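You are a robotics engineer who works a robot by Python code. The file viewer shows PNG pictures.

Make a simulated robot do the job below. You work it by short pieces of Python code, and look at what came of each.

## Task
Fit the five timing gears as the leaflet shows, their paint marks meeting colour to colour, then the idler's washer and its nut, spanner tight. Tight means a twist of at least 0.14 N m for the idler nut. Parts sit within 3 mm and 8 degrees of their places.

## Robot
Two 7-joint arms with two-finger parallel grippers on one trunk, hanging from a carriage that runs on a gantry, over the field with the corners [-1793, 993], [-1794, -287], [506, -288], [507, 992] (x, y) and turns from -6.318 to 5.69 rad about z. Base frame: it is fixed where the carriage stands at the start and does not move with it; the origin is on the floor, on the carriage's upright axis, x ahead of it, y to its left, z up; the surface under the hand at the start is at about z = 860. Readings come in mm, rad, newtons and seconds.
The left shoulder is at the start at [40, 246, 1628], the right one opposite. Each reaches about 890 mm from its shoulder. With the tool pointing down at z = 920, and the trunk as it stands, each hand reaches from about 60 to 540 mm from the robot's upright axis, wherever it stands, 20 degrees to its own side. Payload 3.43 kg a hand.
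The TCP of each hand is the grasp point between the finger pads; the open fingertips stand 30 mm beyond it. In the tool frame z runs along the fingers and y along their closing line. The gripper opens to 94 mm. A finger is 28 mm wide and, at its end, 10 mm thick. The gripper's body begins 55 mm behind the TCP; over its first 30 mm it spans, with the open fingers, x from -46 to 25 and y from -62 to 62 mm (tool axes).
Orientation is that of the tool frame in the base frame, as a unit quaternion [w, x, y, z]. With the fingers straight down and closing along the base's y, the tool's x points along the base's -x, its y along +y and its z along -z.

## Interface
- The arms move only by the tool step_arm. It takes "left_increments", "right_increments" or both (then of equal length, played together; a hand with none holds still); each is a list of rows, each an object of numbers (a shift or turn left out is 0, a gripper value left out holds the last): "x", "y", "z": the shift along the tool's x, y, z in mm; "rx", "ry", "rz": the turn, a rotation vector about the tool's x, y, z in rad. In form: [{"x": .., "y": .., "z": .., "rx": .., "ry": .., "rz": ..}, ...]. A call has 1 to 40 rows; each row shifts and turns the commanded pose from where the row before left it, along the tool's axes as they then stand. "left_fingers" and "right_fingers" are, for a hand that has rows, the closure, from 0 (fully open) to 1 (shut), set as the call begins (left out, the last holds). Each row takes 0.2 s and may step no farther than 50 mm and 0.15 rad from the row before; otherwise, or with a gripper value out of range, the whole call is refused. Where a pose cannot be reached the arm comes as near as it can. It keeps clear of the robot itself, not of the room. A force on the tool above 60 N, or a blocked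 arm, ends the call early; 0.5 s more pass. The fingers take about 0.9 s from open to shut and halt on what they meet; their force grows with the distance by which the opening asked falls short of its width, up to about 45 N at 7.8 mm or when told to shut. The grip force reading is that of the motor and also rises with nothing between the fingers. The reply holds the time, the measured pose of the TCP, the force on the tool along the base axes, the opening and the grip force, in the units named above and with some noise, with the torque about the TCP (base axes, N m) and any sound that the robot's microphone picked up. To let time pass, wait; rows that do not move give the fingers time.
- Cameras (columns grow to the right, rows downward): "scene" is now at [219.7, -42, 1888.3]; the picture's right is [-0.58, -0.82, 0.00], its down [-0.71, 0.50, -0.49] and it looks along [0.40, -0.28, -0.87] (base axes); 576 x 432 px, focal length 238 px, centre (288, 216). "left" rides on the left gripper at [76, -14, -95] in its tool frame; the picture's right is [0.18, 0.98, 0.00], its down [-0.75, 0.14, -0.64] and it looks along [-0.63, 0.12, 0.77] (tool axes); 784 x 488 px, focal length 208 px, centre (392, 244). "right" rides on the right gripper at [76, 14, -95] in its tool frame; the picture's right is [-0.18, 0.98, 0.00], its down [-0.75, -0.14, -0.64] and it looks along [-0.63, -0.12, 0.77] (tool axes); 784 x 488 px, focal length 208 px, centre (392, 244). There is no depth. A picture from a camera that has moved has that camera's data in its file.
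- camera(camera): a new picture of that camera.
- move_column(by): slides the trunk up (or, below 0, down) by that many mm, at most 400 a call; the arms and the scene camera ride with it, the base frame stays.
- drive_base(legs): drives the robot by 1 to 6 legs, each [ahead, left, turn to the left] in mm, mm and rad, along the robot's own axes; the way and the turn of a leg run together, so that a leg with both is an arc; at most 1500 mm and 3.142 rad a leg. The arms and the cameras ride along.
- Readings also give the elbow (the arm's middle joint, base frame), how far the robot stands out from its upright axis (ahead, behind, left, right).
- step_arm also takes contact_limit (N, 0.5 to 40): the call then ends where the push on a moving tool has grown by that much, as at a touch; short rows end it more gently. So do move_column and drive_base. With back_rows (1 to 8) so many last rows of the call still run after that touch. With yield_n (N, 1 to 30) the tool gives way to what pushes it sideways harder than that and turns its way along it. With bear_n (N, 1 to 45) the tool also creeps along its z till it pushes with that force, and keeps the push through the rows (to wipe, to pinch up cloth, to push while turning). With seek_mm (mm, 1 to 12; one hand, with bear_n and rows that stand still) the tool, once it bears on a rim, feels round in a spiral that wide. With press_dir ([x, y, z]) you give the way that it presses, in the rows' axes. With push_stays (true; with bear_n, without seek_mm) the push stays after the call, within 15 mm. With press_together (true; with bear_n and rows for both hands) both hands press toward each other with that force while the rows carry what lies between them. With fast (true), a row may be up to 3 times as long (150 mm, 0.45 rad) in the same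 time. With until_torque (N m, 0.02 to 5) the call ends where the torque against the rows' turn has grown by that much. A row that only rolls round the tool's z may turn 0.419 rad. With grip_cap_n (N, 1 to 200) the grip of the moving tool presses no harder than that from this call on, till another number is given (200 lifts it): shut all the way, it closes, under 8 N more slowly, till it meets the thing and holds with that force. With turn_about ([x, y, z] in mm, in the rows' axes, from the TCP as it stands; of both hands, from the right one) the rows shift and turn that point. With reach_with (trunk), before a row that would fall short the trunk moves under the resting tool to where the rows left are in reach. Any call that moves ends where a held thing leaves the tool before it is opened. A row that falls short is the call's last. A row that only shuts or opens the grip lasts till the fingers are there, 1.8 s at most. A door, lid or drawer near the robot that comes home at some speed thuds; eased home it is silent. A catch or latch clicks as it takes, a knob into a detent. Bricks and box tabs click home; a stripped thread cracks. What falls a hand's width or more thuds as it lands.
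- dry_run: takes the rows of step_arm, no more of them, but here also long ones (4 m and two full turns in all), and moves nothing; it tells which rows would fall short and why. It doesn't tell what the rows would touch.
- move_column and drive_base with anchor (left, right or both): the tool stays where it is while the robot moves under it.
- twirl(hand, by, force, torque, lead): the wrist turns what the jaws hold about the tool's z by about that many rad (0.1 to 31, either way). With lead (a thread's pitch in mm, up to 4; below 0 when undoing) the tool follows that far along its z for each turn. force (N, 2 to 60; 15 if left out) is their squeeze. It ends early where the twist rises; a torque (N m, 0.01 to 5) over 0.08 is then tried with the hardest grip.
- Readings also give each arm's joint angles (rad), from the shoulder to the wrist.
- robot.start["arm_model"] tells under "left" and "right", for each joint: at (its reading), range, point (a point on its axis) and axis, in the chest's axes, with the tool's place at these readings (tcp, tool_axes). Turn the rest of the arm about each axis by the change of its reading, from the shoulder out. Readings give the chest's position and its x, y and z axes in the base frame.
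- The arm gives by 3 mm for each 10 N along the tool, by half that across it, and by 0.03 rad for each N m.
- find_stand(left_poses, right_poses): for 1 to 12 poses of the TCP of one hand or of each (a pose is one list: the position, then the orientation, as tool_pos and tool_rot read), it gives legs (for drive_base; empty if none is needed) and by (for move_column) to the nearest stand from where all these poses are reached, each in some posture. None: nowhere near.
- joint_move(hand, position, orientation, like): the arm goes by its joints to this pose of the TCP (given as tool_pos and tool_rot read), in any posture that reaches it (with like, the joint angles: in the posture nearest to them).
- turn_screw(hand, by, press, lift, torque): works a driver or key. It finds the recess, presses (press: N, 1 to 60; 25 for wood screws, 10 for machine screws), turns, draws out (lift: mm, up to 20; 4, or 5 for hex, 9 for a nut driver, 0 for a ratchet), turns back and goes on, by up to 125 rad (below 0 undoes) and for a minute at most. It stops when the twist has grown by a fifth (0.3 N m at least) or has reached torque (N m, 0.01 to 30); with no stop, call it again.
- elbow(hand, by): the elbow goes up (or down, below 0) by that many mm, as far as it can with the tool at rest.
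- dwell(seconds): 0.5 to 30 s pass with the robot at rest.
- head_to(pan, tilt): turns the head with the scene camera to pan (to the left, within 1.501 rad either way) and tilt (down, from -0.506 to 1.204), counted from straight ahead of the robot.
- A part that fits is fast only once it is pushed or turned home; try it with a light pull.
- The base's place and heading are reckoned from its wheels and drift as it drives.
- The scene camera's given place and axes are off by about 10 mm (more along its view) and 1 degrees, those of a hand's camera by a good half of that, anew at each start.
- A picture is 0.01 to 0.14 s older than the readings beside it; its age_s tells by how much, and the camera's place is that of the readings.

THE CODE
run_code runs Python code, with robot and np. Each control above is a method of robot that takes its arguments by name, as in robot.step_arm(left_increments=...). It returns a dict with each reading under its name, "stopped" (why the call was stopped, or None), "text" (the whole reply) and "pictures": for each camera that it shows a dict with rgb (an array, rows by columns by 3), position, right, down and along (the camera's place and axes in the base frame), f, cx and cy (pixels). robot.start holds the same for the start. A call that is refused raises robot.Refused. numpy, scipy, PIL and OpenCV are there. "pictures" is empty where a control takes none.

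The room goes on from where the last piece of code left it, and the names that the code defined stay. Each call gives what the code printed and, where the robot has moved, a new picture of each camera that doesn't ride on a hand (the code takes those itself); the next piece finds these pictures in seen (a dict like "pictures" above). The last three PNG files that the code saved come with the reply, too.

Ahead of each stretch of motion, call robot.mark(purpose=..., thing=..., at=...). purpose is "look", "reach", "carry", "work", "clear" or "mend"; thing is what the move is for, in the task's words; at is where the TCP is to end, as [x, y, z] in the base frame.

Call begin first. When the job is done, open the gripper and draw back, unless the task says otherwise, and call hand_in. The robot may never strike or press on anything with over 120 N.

Request:
begin()

```text
The code runs in /workdir/runs/start0.
t: 0.0
left_tool_pos: [560.4, 201.6, 1143.2]
left_tool_rot: [-0.001, 0.0, 1.0, 0.0]
left_force: [0.0, 0.0, -0.3]
left_wrist_torque: [0.03, -0.02, 0.03]
left_opening: 94.1
left_grip_force: 0.0
left_joint angles: [0.398, -0.033, -0.086, 1.274, 0.023, -1.672, 0.068]
left_elbow: [199.1, 233.3, 1329.0]
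right_tool_pos: [533.1, -267.5, 1178.3]
right_tool_rot: [0.0, 0.0, 1.0, 0.0]
right_force: [0.2, 0.9, 0.7]
right_wrist_torque: [0.02, -0.03, 0.01]
right_opening: 94.0
right_grip_force: 0.0
right_joint angles: [0.333, -0.038, 0.176, 1.47, -0.405, -1.81, 0.241]
right_elbow: [181.0, -238.9, 1318.5]
trunk travel left (down, up): [-781.0, 0.0]
robot x, y, heading: [-2.8, -1.4, -0.005]
stands out: [607.0, 94.0, 305.0, 332.0]
chest position: [-0.1, -0.2, 1627.9]
chest axes: [[1.0, 0.0, 0.0], [0.0, 1.0, 0.0], [0.0, 0.0, 1.0]]
head pan, tilt: [-0.613, 1.063]
at 0 s; pictures: scene
```

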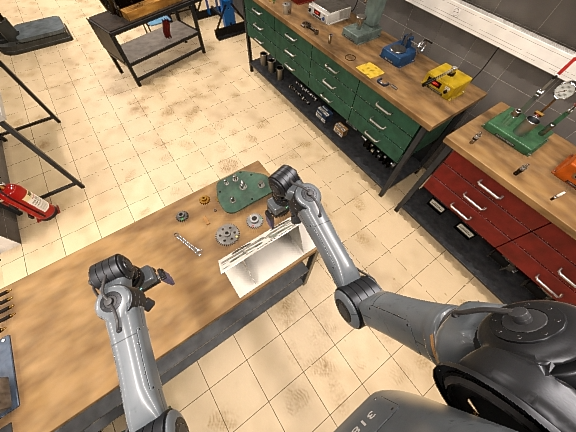

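```python
from PIL import Image
import json
print(robot.start.keys())
print(robot.start['text'] if 'text' in robot.start else '')
print(robot.start['arm_model'])
def cam(name, save=None, scale=2):
    r = robot.camera(camera=name)
    p = r['pictures'][name]
    if save:
        im = Image.fromarray(p['rgb'])
        im.resize((im.width*scale, im.height*scale), Image.LANCZOS).save(save)
    return p
S0 = cam('scene','s0.png',3)
L0 = cam('left','l0.png')
R0 = cam('right','r0.png')
for p in (S0,L0,R0): print({k:v for k,v in p.items() if k!='rgb'})
```

```text
dict_keys(['stopped', 'text', 't', 'left_tool_pos', 'left_tool_rot', 'left_force', 'left_wrist_torque', 'left_opening', 'left_grip_force', 'left_joint angles', 'left_elbow', 'right_tool_pos', 'right_tool_rot', 'right_force', 'right_wrist_torque', 'right_opening', 'right_grip_force', 'right_joint angles', 'right_elbow', 'trunk travel left (down, up)', 'robot x, y, heading', 'stands out', 'chest position', 'chest axes', 'head pan, tilt', 'pictures', 'arm_model'])
t: 0.0
left_tool_pos: [560.4, 201.6, 1143.2]
left_tool_rot: [-0.001, 0.0, 1.0, 0.0]
left_force: [0.0, 0.0, -0.3]
left_wrist_torque: [0.03, -0.02, 0.03]
left_opening: 94.1
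left_grip_force: 0.0
left_joint angles: [0.398, -0.033, -0.086, 1.274, 0.023, -1.672, 0.068]
left_elbow: [199.1, 233.3, 1329.0]
right_tool_pos: [533.1, -267.5, 1178.3]
right_tool_rot: [0.0, 0.0, 1.0, 0.0]
right_force: [0.2, 0.9, 0.7]
right_wrist_torque: [0.02, -0.03, 0.01]
right_opening: 94.0
right_grip_force: 0.0
right_joint angles: [0.333, -0.038, 0.176, 1.47, -0.405, -1.81, 0.241]
right_elbow: [181.0, -238.9, 1318.5]
trunk travel left (down, up): [-781.0, 0.0]
robot x, y, heading: [-2.8, -1.4, -0.005]
stands out: [607.0, 94.0, 305.0, 332.0]
chest position: [-0.1, -0.2, 1627.9]
chest axes: [[1.0, 0.0, 0.0], [0.0, 1.0, 0.0], [0.0, 0.0, 1.0]]
head pan, tilt: [-0.613, 1.063]
{'left': {'at': [0.39724, -0.03334, -0.08482, 1.27339, 0.02286, -1.67203, 0.06842], 'range': [[-1.15192, 2.96706], [-0.40143, 2.56563], [-2.56563, 2.56563], [0.03491, 2.51327], [-1.46608, 1.46608], [-2.00713, 2.00713], [-3.00197, 3.00197]], 'point': [[40.0, 173.2, 0.0], [40.0, 246.2, 0.0], [79.3, 242.8, -93.7], [199.7, 232.3, -300.1], [483.3, 206.4, -302.6], [560.8, 201.1, -294.7], [560.8, 201.1, -349.7]], 'axis': [[0.0, -1.0, 0.0], [0.9221, 0.0, 0.3869], [-0.3867, 0.0333, 0.9216], [-0.0909, -0.9959, -0.0022], [-0.1008, 0.007, 0.9949], [-0.0684, -0.9977, 0.0001], [0.0, 0.0001, 1.0]], 'slides': [False, False, False, False, False, False, False], 'tcp': [560.8, 201.0, -484.7], 'tool_axes': [[-1.0, 0.0, 0.0], [0.0, 1.0, -0.0001], [0.0, -0.0001, -1.0]]}, 'right': {'at': [0.33266, -0.03875, 0.17593, 1.46904, -0.40492, -1.80973, 0.24016], 'range': [[-1.15192, 2.96706], [-0.40143, 2.56563], [-2.56563, 2.56563], [0.03491, 2.51327], [-1.46608, 1.46608], [-2.00713, 2.00713], [-3.00197, 3.00197]], 'point': [[40.0, -173.2, 0.0], [40.0, -246.2, 0.0], [73.2, -242.2, -96.0], [179.7, -238.5, -310.1], [458.9, -284.9, -278.9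], [532.7, -266.9, -260.4], [532.7, -266.9, -315.4]], 'axis': [[0.0, -1.0, 0.0], [-0.9452, 0.0, -0.3266], [0.3263, 0.0387, -0.9445], [-0.153, -0.9838, -0.0932], [0.2298, 0.0563, -0.9716], [0.2379, -0.9713, 0.0], [0.0001, 0.0, -1.0]], 'slides': [False, False, False, False, False, False, False], 'tcp': [532.7, -266.9, -450.4], 'tool_axes': [[-1.0, -0.0001, -0.0001], [-0.0001, 1.0, 0.0], [0.0001, 0.0, -1.0]]}}
{'position': array([ 219.7,  -42. , 1888.3]), 'right': array([-0.5754, -0.8179,  0.    ]), 'down': array([-0.7145,  0.5027, -0.4865]), 'along': array([ 0.3979, -0.28  , -0.8737]), 'f': 237.6, 'cx': 288.0, 'cy': 216.0, 'age_s': 0.046}
{'position': array([ 484.7,  187.4, 1237.1]), 'right': array([-1.848e-01,  9.828e-01, -4.000e-04]), 'down': array([0.7532, 0.1418, 0.6423]), 'along': array([ 0.6312,  0.1184, -0.7665]), 'f': 208.0, 'cx': 392.0, 'cy': 244.0, 'age_s': 0.047}
{'position': array([ 456.4, -252.4, 1272.1]), 'right': array([ 0.1851,  0.9827, -0.001 ]), 'down': array([ 0.7538, -0.1414,  0.6417]), 'along': array([ 0.6306, -0.1196, -0.7669]), 'f': 208.0, 'cx': 392.0, 'cy': 244.0, 'age_s': 0.022}
at 0 s; pictures: s0.png, l0.png, r0.png
```

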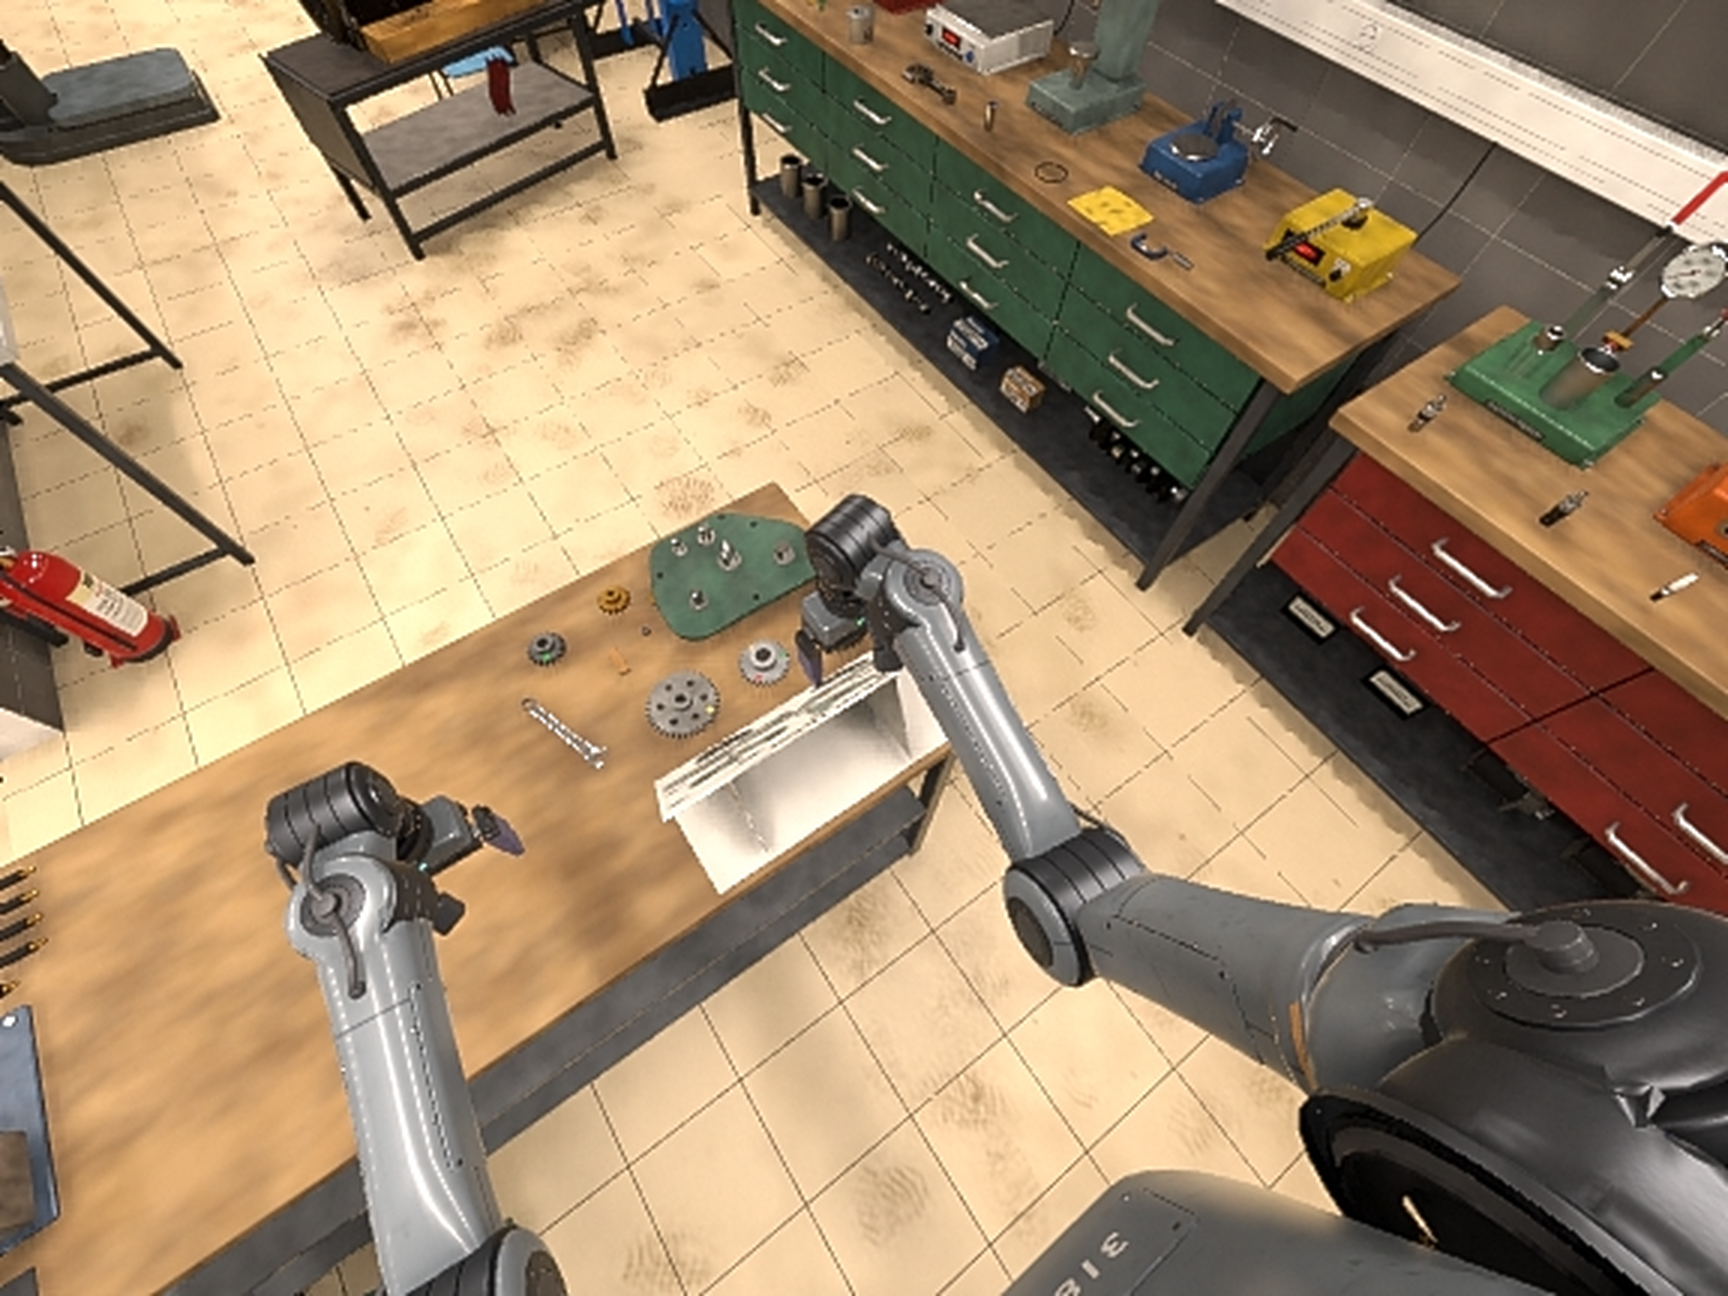

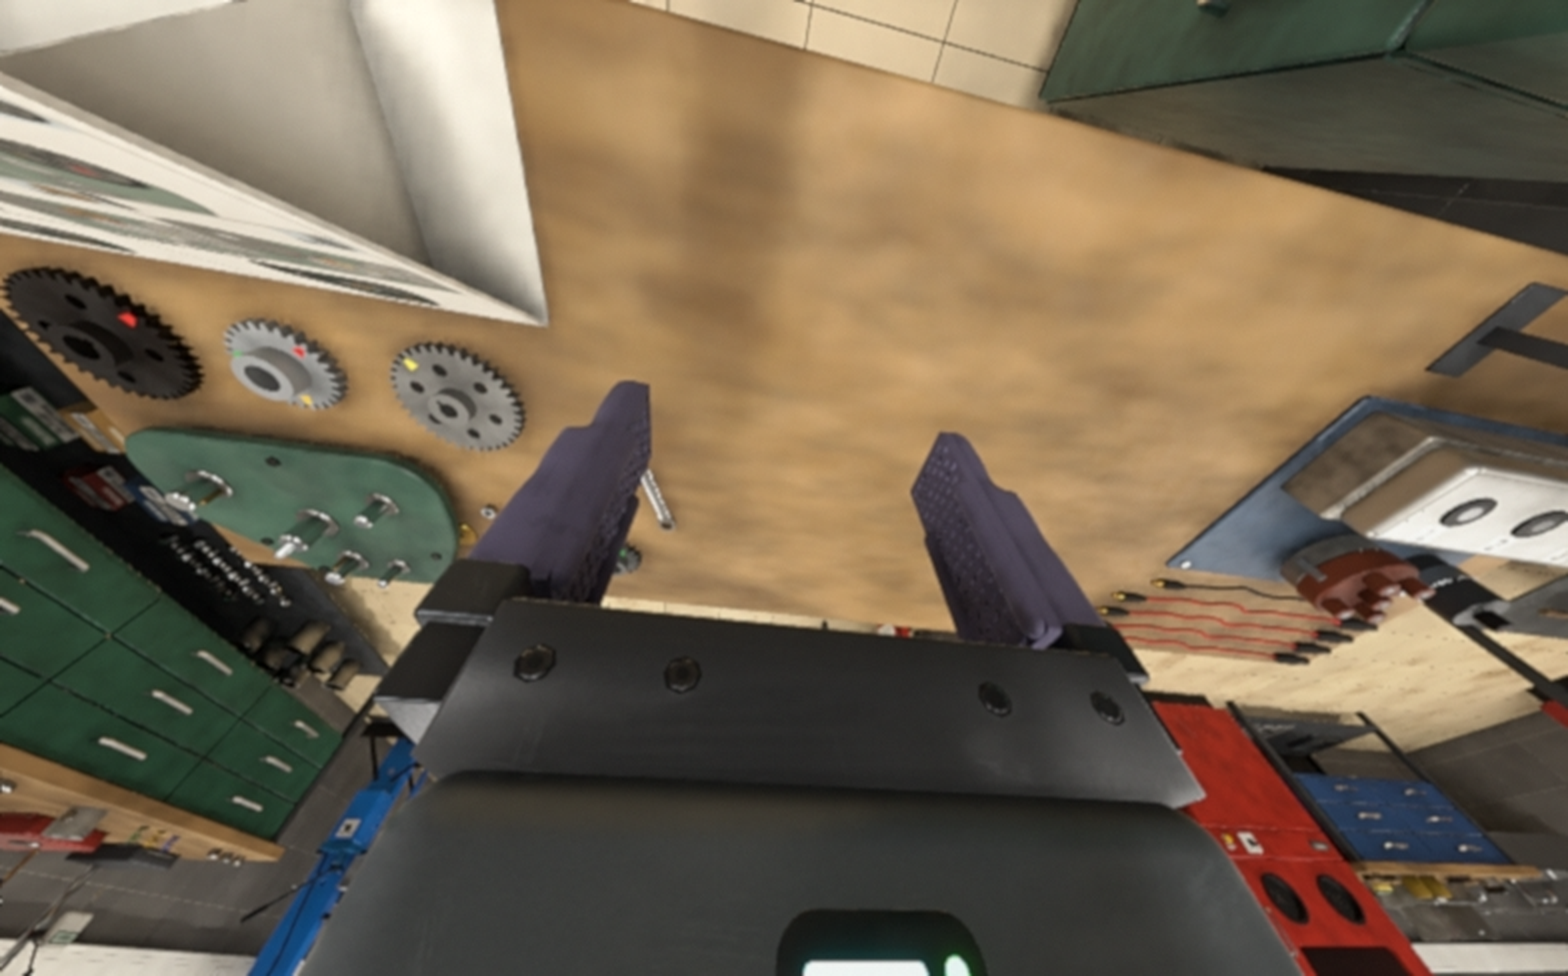

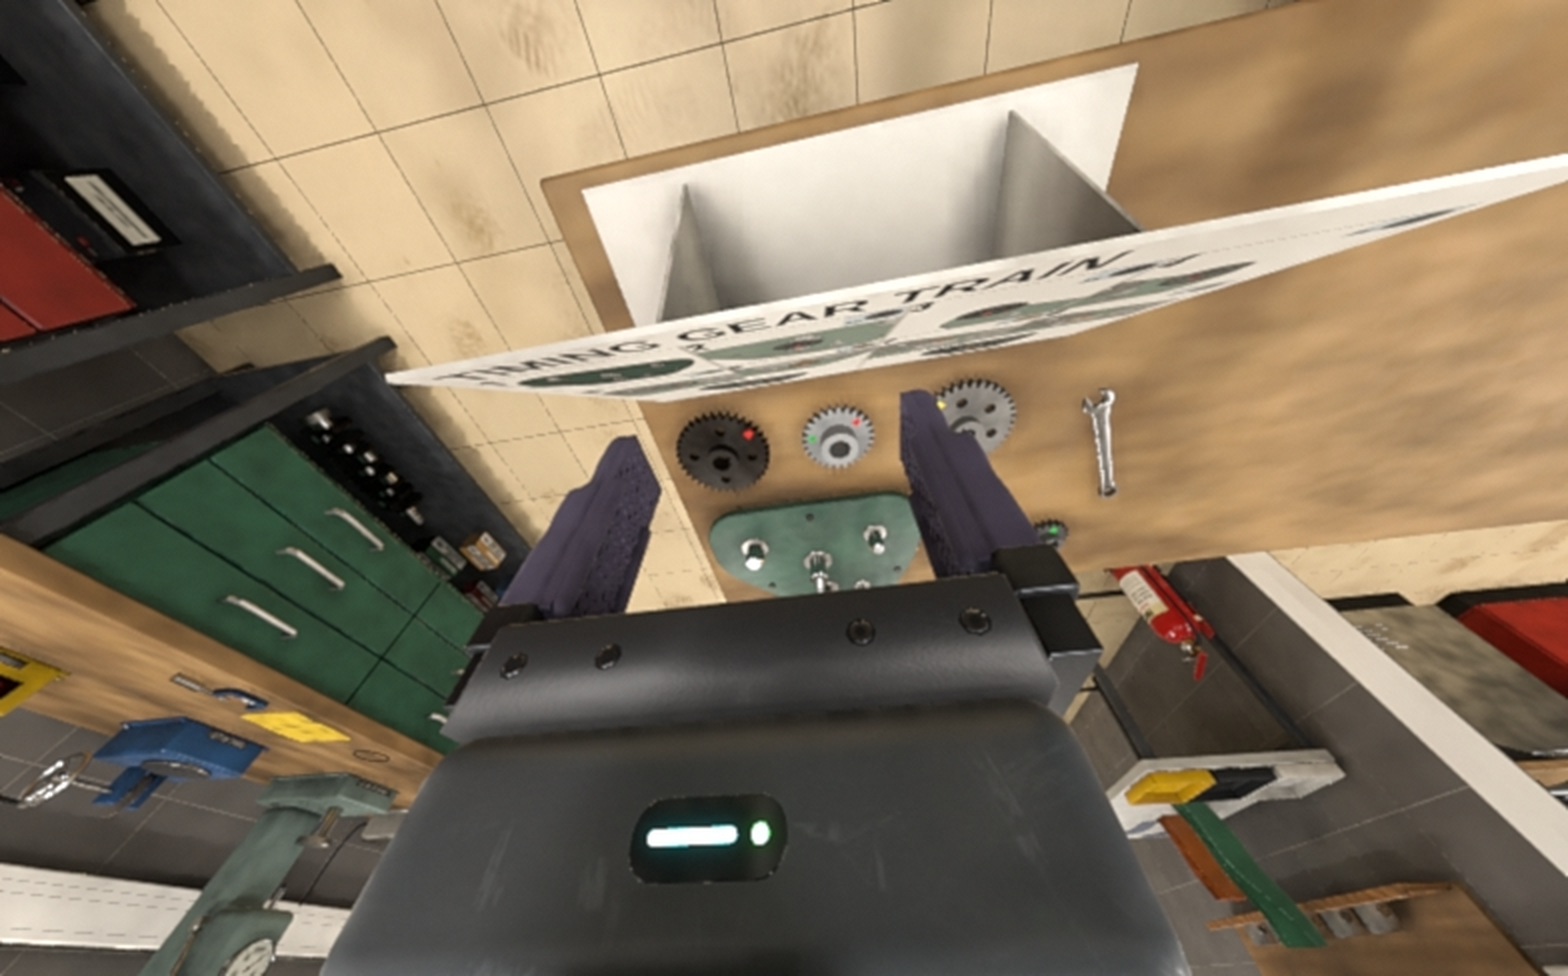

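```python
def ray(p,u,v):
    d = p['along'] + p['right']*(u-p['cx'])/p['f'] + p['down']*(v-p['cy'])/p['f']
    return d/np.linalg.norm(d)
def onz(p,u,v,z):
    d=ray(p,u,v); t=(z-p['position'][2])/d[2]; return p['position']+t*d
def proj(p,X):
    d=np.asarray(X,float)-p['position']
    zc=d@p['along']
    return np.stack([p['cx']+p['f']*(d@p['right'])/zc, p['cy']+p['f']*(d@p['down'])/zc],-1)
def tri(obs):
    A=np.zeros((3,3));b=np.zeros(3)
    for p,u,v in obs:
        d=ray(p,u,v);M=np.eye(3)-np.outer(d,d);A+=M;b+=M@p['position']
    X=np.linalg.solve(A,b)
    return X,[np.round(proj(p,X)-[u,v],1) for p,u,v in obs]
np.set_printoptions(precision=1,suppress=True)
for n,(u,v) in dict(grey=(682,703),idler=(764,660),brass=(613,599),small=(546,648),nut=(646,631),sp1=(527,704),sp2=(598,757),corner=(775,483),s1=(699,600),s2=(783,554),s3=(729,560),s4=(706,537),s5=(678,547),lf1=(722,892),lf2=(665,820),edge=(470,1080),edge2=(0,866)).items():
    print(n,onz(S0,u/3,v/3,860))
print('grey',tri([(S0,682/3,698/3),(L0,449/2,408/2)]))
print('idler',tri([(S0,764/3,656/3),(L0,263/2,378/2),(R0,840/2,448/2)]))
print('black',tri([(L0,82/2,347/2),(R0,722/2,463/2)]))
print('leaf base', onz(R0,583/2,190/2,860), onz(R0,1137/2,64/2,860), onz(L0,548/2,325/2,860))
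print('bench corner', onz(R0,542/2,180/2,860))
for z in (1050,1100,1150,1180): print(z, onz(R0,385/2,378/2,z), onz(S0,657/3,782/3,z))
def crop(p,box,s,name):
    im=Image.fromarray(p['rgb']).crop(box); im.resize((im.width*s,im.height*s),Image.BICUBIC).save(name)
crop(S0,(160,150,330,305),8,'a.png')
crop(R0,(180,60,784,310),3,'b.png')
```

```text
grey [772.3 -78.5 860. ]
idler [ 763.8 -224.8  860. ]
brass [1014.7  -74.5  860. ]
small [990.1  57.9 860. ]
nut [924.5 -91.9 860. ]
sp1 [911.8 122.8 860. ]
sp2 [765.6  68.7 860. ]
corner [1077.8 -439.6  860. ]
s1 [ 928.  -194.3  860. ]
s2 [ 927.9 -363.8  860. ]
s3 [ 971.8 -278.5  860. ]
s4 [1040.2 -270.1  860. ]
s5 [1049.3 -218.1  860. ]
lf1 [484.6  12.4 860. ]
lf2 [620.3  30.3 860. ]
edge [468.7 377.5 860. ]
edge2 [1101.5  828.1  860. ]
grey (array([745.1, -83.7, 895.6]), [array([2.1, 2.2]), array([1.5, 7.5])])
idler (array([ 735.8, -232.9,  891.8]), [array([3.7, 1.5]), array([4.6, 3.6]), array([3.8, 3.8])])
black (array([ 726.6, -376.2,  886.6]), [array([-0. , -1.6]), array([0.2, 1.2])])
leaf base [ 456.8 -418.1  860. ] [462.   -3.6 860. ] [648.    4.1 860. ]
bench corner [ 444.7 -447.1  860. ]
1050 [ 516.6 -495.7 1050. ] [ 593.8    3.2 1050. ]
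1100 [ 503.1 -440.9 1100. ] [ 571.5    0.5 1100. ]
1150 [ 489.5 -386.1 1150. ] [ 549.1   -2.2 1150. ]
1180 [ 481.4 -353.3 1180. ] [ 535.8   -3.8 1180. ]
at 0 s; pictures: a.png, b.png
```

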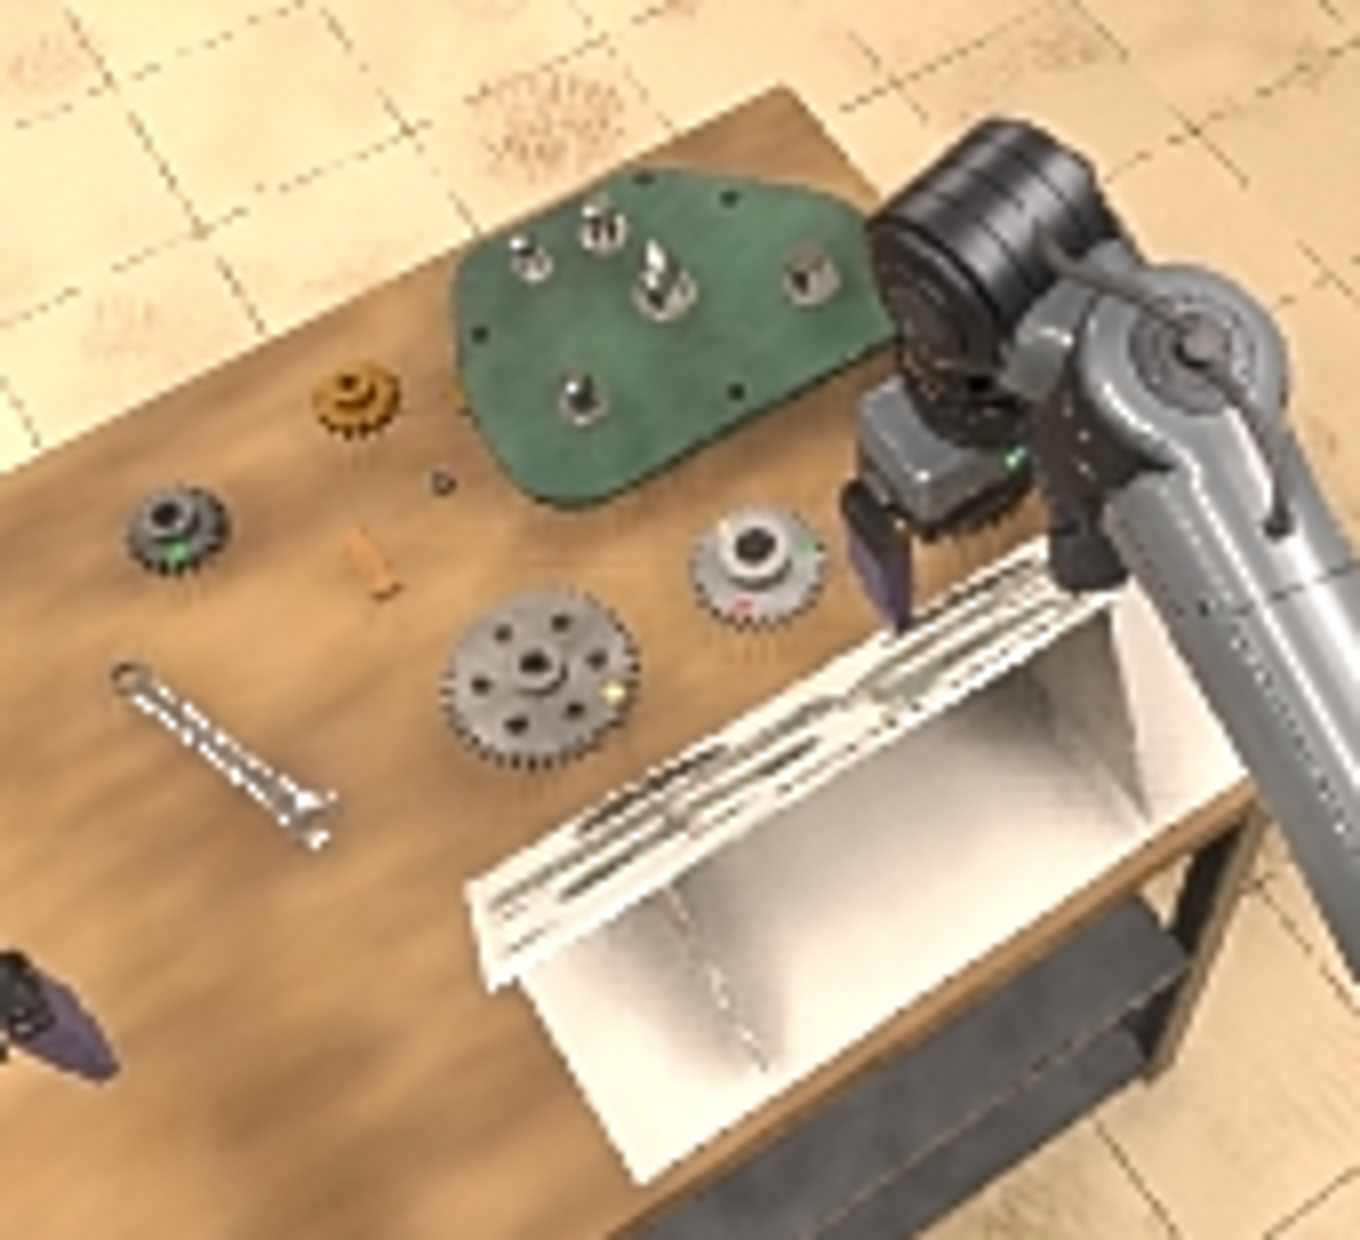

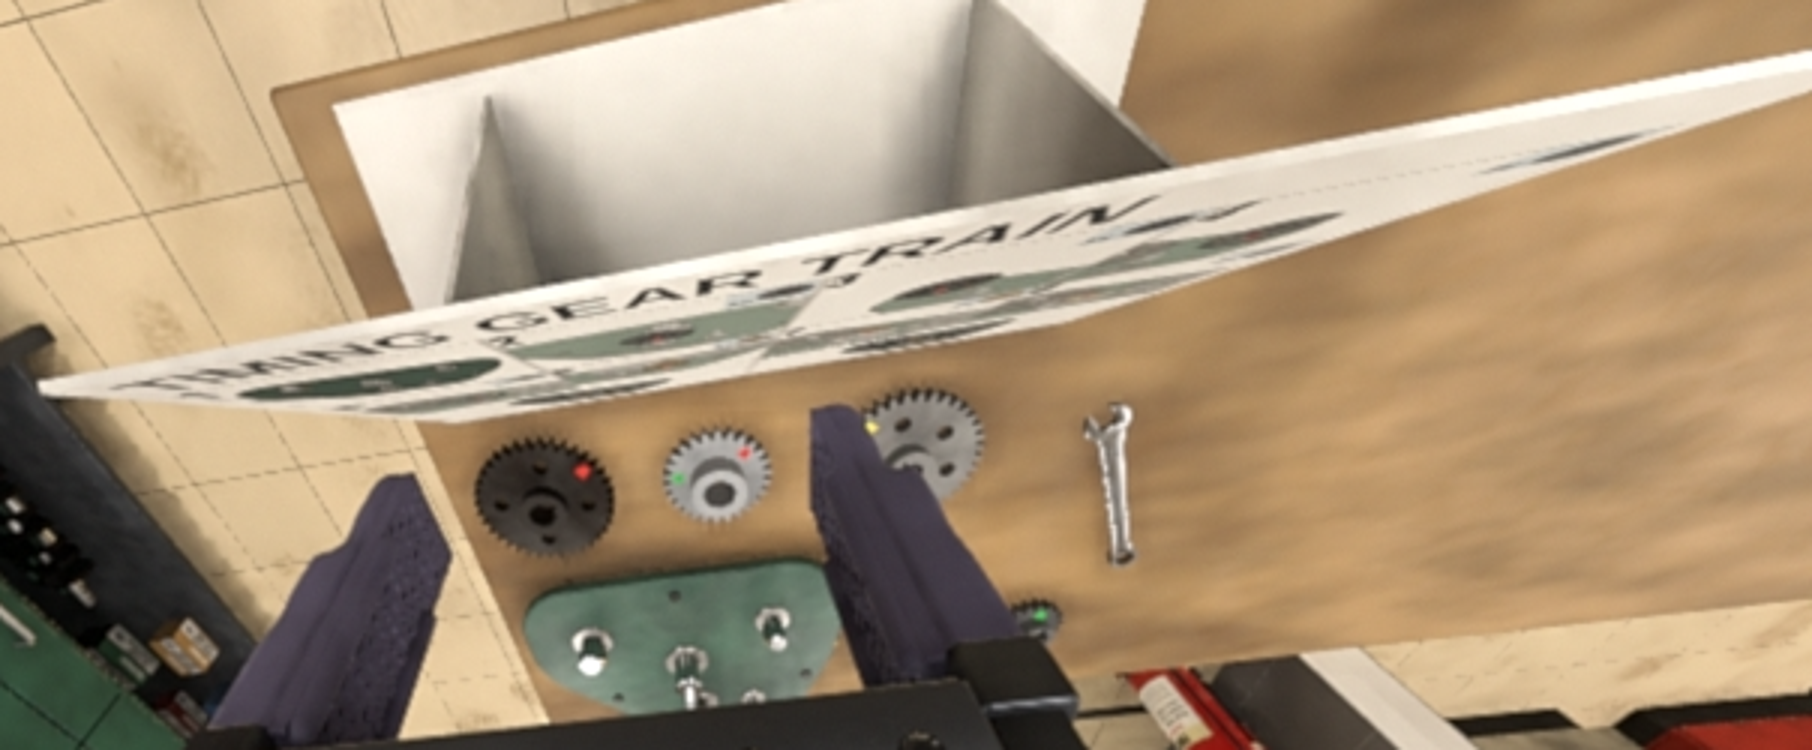

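```python
from scipy.spatial.transform import Rotation as Rot, Slerp
from scipy.optimize import least_squares
import cv2
def q2R(q): return Rot.from_quat([q[1],q[2],q[3],q[0]]).as_matrix()
def R2q(R):
    q=Rot.from_matrix(R).as_quat(); return [float(q[3]),float(q[0]),float(q[1]),float(q[2])]
def Rdown(yaw_deg):
    "tool z down; tool x (camera side) points along base direction yaw"
    a=np.radians(yaw_deg); x=np.array([np.cos(a),np.sin(a),0]); z=np.array([0,0,-1.]); return np.stack([x,np.cross(z,x),z],1)
AM=robot.start['arm_model']
def fk(hand,q):
    m=AM[hand]; R=np.eye(3); t=np.zeros(3); pts=[]
    for i in range(7):
        p=np.array(m['point'][i]); a=np.array(m['axis'][i]); a=a/np.linalg.norm(a)
        pts.append(R@p+t)
        Ri=Rot.from_rotvec(a*(q[i]-m['at'][i])).as_matrix()
        t=R@(p-Ri@p)+t; R=R@Ri
    return R@np.array(m['tcp'])+t, R@np.array(m['tool_axes']).T, np.array(pts)
print('red cabinet', onz(S0,1335/3,420/3,900), onz(S0,1190/3,632/3,0), 'green', onz(S0,1145/3,585/3,0))
poses=[[727,-376,915],[736,-233,915],[745,-84,915],[990,-80,910],[965,55,910],[820,92,890],[905,-95,890],[910,-365,930],[1030,-218,930],[1020,-270,930]]
for hand in ('left','right'):
    for yaw in (180,135,90):
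        r=robot.find_stand(**{hand+'_poses':[p+R2q(Rdown(yaw)) for p in poses]})
        print(hand,yaw,r['text'] if r else r)
```

```text
red cabinet [  558.6 -1392.5   900. ] [  549.7 -1498.2     0. ] green [  752.1 -1512.4     0. ]
left 180 legs: [[506.3, -285.1, 0.0], [0.0, 0.0, -0.262]]
by: -200.0
left 135 legs: [[506.3, -285.1, 0.0], [0.0, 0.0, -0.262]]
by: -200.0
left 90 legs: [[506.3, -285.1, 0.0]]
by: -300.0
right 180 legs: [[506.4, 75.1, 0.0]]
by: -300.0
right 135 legs: [[506.4, 0.1, 0.0]]
by: -300.0
right 90 legs: [[506.4, 75.1, 0.0]]
by: -300.0
at 0 s; pictures: scene
```

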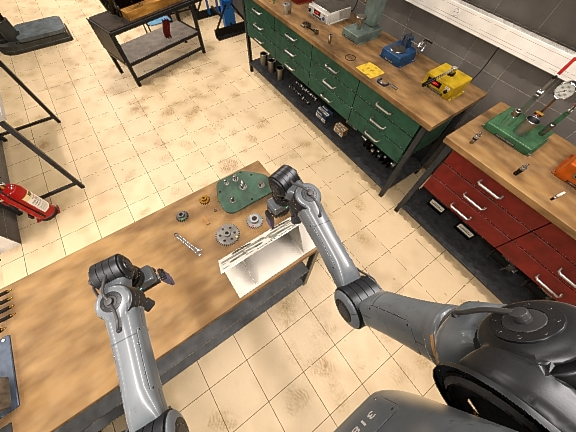

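```python
def ik(hand,P,R,stand,zc=1628,q0=None):
    x,y,h=stand; Rb=Rot.from_rotvec([0,0,h]).as_matrix(); o=np.array([x,y,zc])
    Pl=Rb.T@(np.array(P,float)-o); Rl=Rb.T@R
    rg=np.array(AM[hand]['range'])
    if q0 is None: q0=np.array([0.1,0.2,0,1.0,0,-1.0,0])
    def f(q):
        p,r,_=fk(hand,q)
        return np.r_[p-Pl,300*Rot.from_matrix(r@Rl.T).as_rotvec(),2*(q[1]-0.2),2*q[2],1*q[4]]
    s=least_squares(f,q0,bounds=(rg[:,0]+.03,rg[:,1]-.03))
    p,r,pts=fk(hand,s.x)
    return s.x,np.linalg.norm(s.fun[:6]),pts@Rb.T+o
np.set_printoptions(precision=2,suppress=True,linewidth=160)
for st,zc in (((500,-200,-0.785),1628),((500,-250,-0.785),1560),((500,-200,-0.9),1560)):
    print(st,zc)
    for p in poses:
        q,e,pts=ik('left',p,Rdown(135),st,zc)
        print(p,q,round(e,1),pts[3].round())
```

```text
(500, -200, -0.785) 1628
[727, -376, 915] [-0.15 -0.16 -0.48  1.16  0.45 -1.06  0.07] 0.0 [ 638.  -88. 1296.]
[736, -233, 915] [-0.48 -0.01 -0.32  1.5   0.29 -1.02  0.03] 0.0 [ 602.   28. 1313.]
[745, -84, 915] [-0.74  0.13 -0.08  1.63 -0.06 -0.88  0.19] 0.0 [ 587.  120. 1359.]
[990, -80, 910] [-0.25  0.35  0.19  1.2  -0.64 -0.9   0.42] 0.0 [ 754.   65. 1314.]
[965, 55, 910] [-0.48  0.52  0.21  1.2  -0.71 -0.62  0.51] 0.0 [ 749.  146. 1357.]
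[820, 92, 890] [-0.78  0.4   0.13  1.36 -0.43 -0.52  0.42] 0.0 [ 659.  181. 1386.]
[905, -95, 890] [-0.39  0.25  0.1   1.32 -0.43 -0.9   0.35] 0.0 [ 695.   74. 1313.]
[910, -365, 930] [ 0.07 -0.01 -0.2   1.09 -0.02 -1.16  0.22] 0.0 [ 734.  -99. 1292.]
[1030, -218, 930] [ 0.03  0.18  0.16  1.09 -0.4  -1.12  0.19] 0.0 [ 777.  -37. 1296.]
[1020, -270, 930] [ 0.1   0.12  0.08  1.04 -0.27 -1.13  0.16] 0.0 [ 779.  -69. 1297.]
(500, -250, -0.785) 1560
[727, -376, 915] [-0.26  0.14 -0.66  1.61  0.19 -1.31  0.49] 0.0 [ 679.  -39. 1227.]
[736, -233, 915] [-0.67  0.11 -0.31  1.83  0.27 -1.15  0.06] 0.0 [ 589.   47. 1277.]
[745, -84, 915] [-0.96  0.22  0.02  1.9  -0.23 -0.92  0.35] 0.0 [ 575.  126. 1344.]
[990, -80, 910] [-0.42  0.5   0.25  1.46 -0.95 -0.87  0.78] 0.0 [ 758.   82. 1280.]
[965, 55, 910] [-0.72  0.66  0.31  1.43 -0.85 -0.55  0.73] 0.0 [ 747.  154. 1343.]
[820, 92, 890] [-1.02  0.51  0.23  1.58 -0.52 -0.48  0.58] 0.0 [ 657.  182. 1382.]
[905, -95, 890] [-0.58  0.36  0.2   1.6  -0.73 -0.92  0.64] 0.0 [ 689.   88. 1280.]
[910, -365, 930] [-0.13  0.04 -0.11  1.51 -0.12 -1.38  0.24] 0.0 [ 700.  -88. 1220.]
[1030, -218, 930] [-0.1  -0.01  0.45  1.47 -0.19 -1.37 -0.26] 0.0 [ 706.  -92. 1220.]
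[1020, -270, 930] [-0.07  0.01  0.3   1.44 -0.17 -1.37 -0.13] 0.0 [ 717.  -99. 1220.]
(500, -200, -0.9) 1560
[727, -376, 915] [-0.2   0.11 -0.62  1.55  0.09 -1.33  0.65] 0.0 [ 708.  -34. 1223.]
[736, -233, 915] [-0.61  0.12 -0.37  1.81  0.31 -1.18  0.19] 0.0 [ 635.   72. 1266.]
[745, -84, 915] [-0.94  0.17 -0.04  1.91 -0.11 -0.95  0.37] 0.0 [ 605.  154. 1339.]
[990, -80, 910] [-0.48  0.5   0.25  1.5  -0.93 -0.86  0.9 ] 0.0 [ 783.  111. 1285.]
[965, 55, 910] [-0.81  0.62  0.31  1.51 -0.79 -0.55  0.84] 0.0 [ 771.  186. 1352.]
[820, 92, 890] [-1.06  0.44  0.19  1.64 -0.44 -0.52  0.65] 0.0 [ 681.  212. 1386.]
[905, -95, 890] [-0.6   0.34  0.19  1.63 -0.69 -0.94  0.73] 0.0 [ 715.  116. 1281.]
[910, -365, 930] [-0.1   0.03 -0.08  1.48 -0.13 -1.38  0.32] 0.0 [ 723.  -71. 1220.]
[1030, -218, 930] [-0.11 -0.02  0.48  1.48 -0.19 -1.37 -0.17] 0.0 [ 718.  -65. 1220.]
[1020, -270, 930] [-0.07  0.01  0.33  1.44 -0.17 -1.37 -0.05] 0.0 [ 733.  -74. 1220.]
at 0 s; pictures: none, as the robot has not moved
```

```python
th=-0.785; D=np.array([495,-185.])
c,s=np.cos(-th/2),np.sin(-th/2)
al=np.array([[c,-s],[s,c]])@D/(np.sin(th/2)/(th/2))
print(al)
robot.mark(purpose='reach',thing='timing gears',at=[1034,-439,1143])
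r=robot.drive_base(legs=[[float(al[0]),float(al[1]),th]])
print(r['text'])
robot.mark(purpose='look',thing='timing gears and leaflet',at=[1034,-439,1143])
r=robot.head_to(pan=0.8,tilt=1.204)
print(r['text'])
S1=cam('scene','s1.png',3); L1=cam('left','l1.png'); R1=cam('right','r1.png')
```

```text
[541.93  18.89]
t: 3.2
left_tool_pos: [1030.7, -446.0, 1143.7]
left_tool_rot: [-0.001, 0.386, 0.923, 0.0]
left_force: [-0.9, 0.6, 1.0]
left_wrist_torque: [0.01, -0.02, 0.05]
left_opening: 94.1
left_grip_force: 0.0
left_joint angles: [0.398, -0.033, -0.086, 1.272, 0.023, -1.672, 0.068]
left_elbow: [798.8, -168.6, 1328.9]
right_tool_pos: [677.2, -752.6, 1176.6]
right_tool_rot: [0.0, 0.386, 0.922, -0.001]
right_force: [-0.2, 0.5, -0.5]
right_wrist_torque: [-0.03, 0.0, 0.0]
right_opening: 94.0
right_grip_force: 0.1
right_joint angles: [0.333, -0.038, 0.176, 1.47, -0.405, -1.81, 0.239]
right_elbow: [447.8, -483.4, 1317.5]
trunk travel left (down, up): [-781.0, 0.0]
robot x, y, heading: [492.9, -185.1, -0.796]
stands out: [606.0, 94.0, 305.0, 332.0]
chest position: [493.6, -186.3, 1626.9]
chest axes: [[0.7017, -0.7125, -0.0003], [0.7125, 0.7017, 0.0001], [0.0001, -0.0003, 1.0]]
head pan, tilt: [-0.613, 1.063]
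t: 5.1
left_tool_pos: [1029.5, -446.4, 1143.2]
left_tool_rot: [0.0, 0.386, 0.923, 0.0]
left_force: [0.0, -1.0, -0.6]
left_wrist_torque: [0.0, 0.01, 0.03]
left_opening: 94.1
left_grip_force: 0.2
left_joint angles: [0.398, -0.033, -0.086, 1.274, 0.023, -1.672, 0.068]
left_elbow: [800.2, -166.7, 1329.7]
right_tool_pos: [677.6, -754.4, 1178.0]
right_tool_rot: [0.0, 0.386, 0.922, -0.001]
right_force: [0.0, 0.1, -0.3]
right_wrist_torque: [-0.01, 0.0, 0.04]
right_opening: 94.0
right_grip_force: 0.0
right_joint angles: [0.333, -0.038, 0.176, 1.47, -0.405, -1.81, 0.241]
right_elbow: [447.8, -483.4, 1317.5]
trunk travel left (down, up): [-781.0, 0.0]
robot x, y, heading: [493.3, -185.3, -0.798]
stands out: [607.0, 94.0, 305.0, 332.0]
chest position: [494.1, -186.7, 1626.9]
chest axes: [[0.7015, -0.7127, 0.0], [0.7127, 0.7015, 0.0], [0.0, 0.0, 1.0]]
head pan, tilt: [0.799, 1.201]
at 5 s; pictures: scene, s1.png, l1.png, r1.png
```

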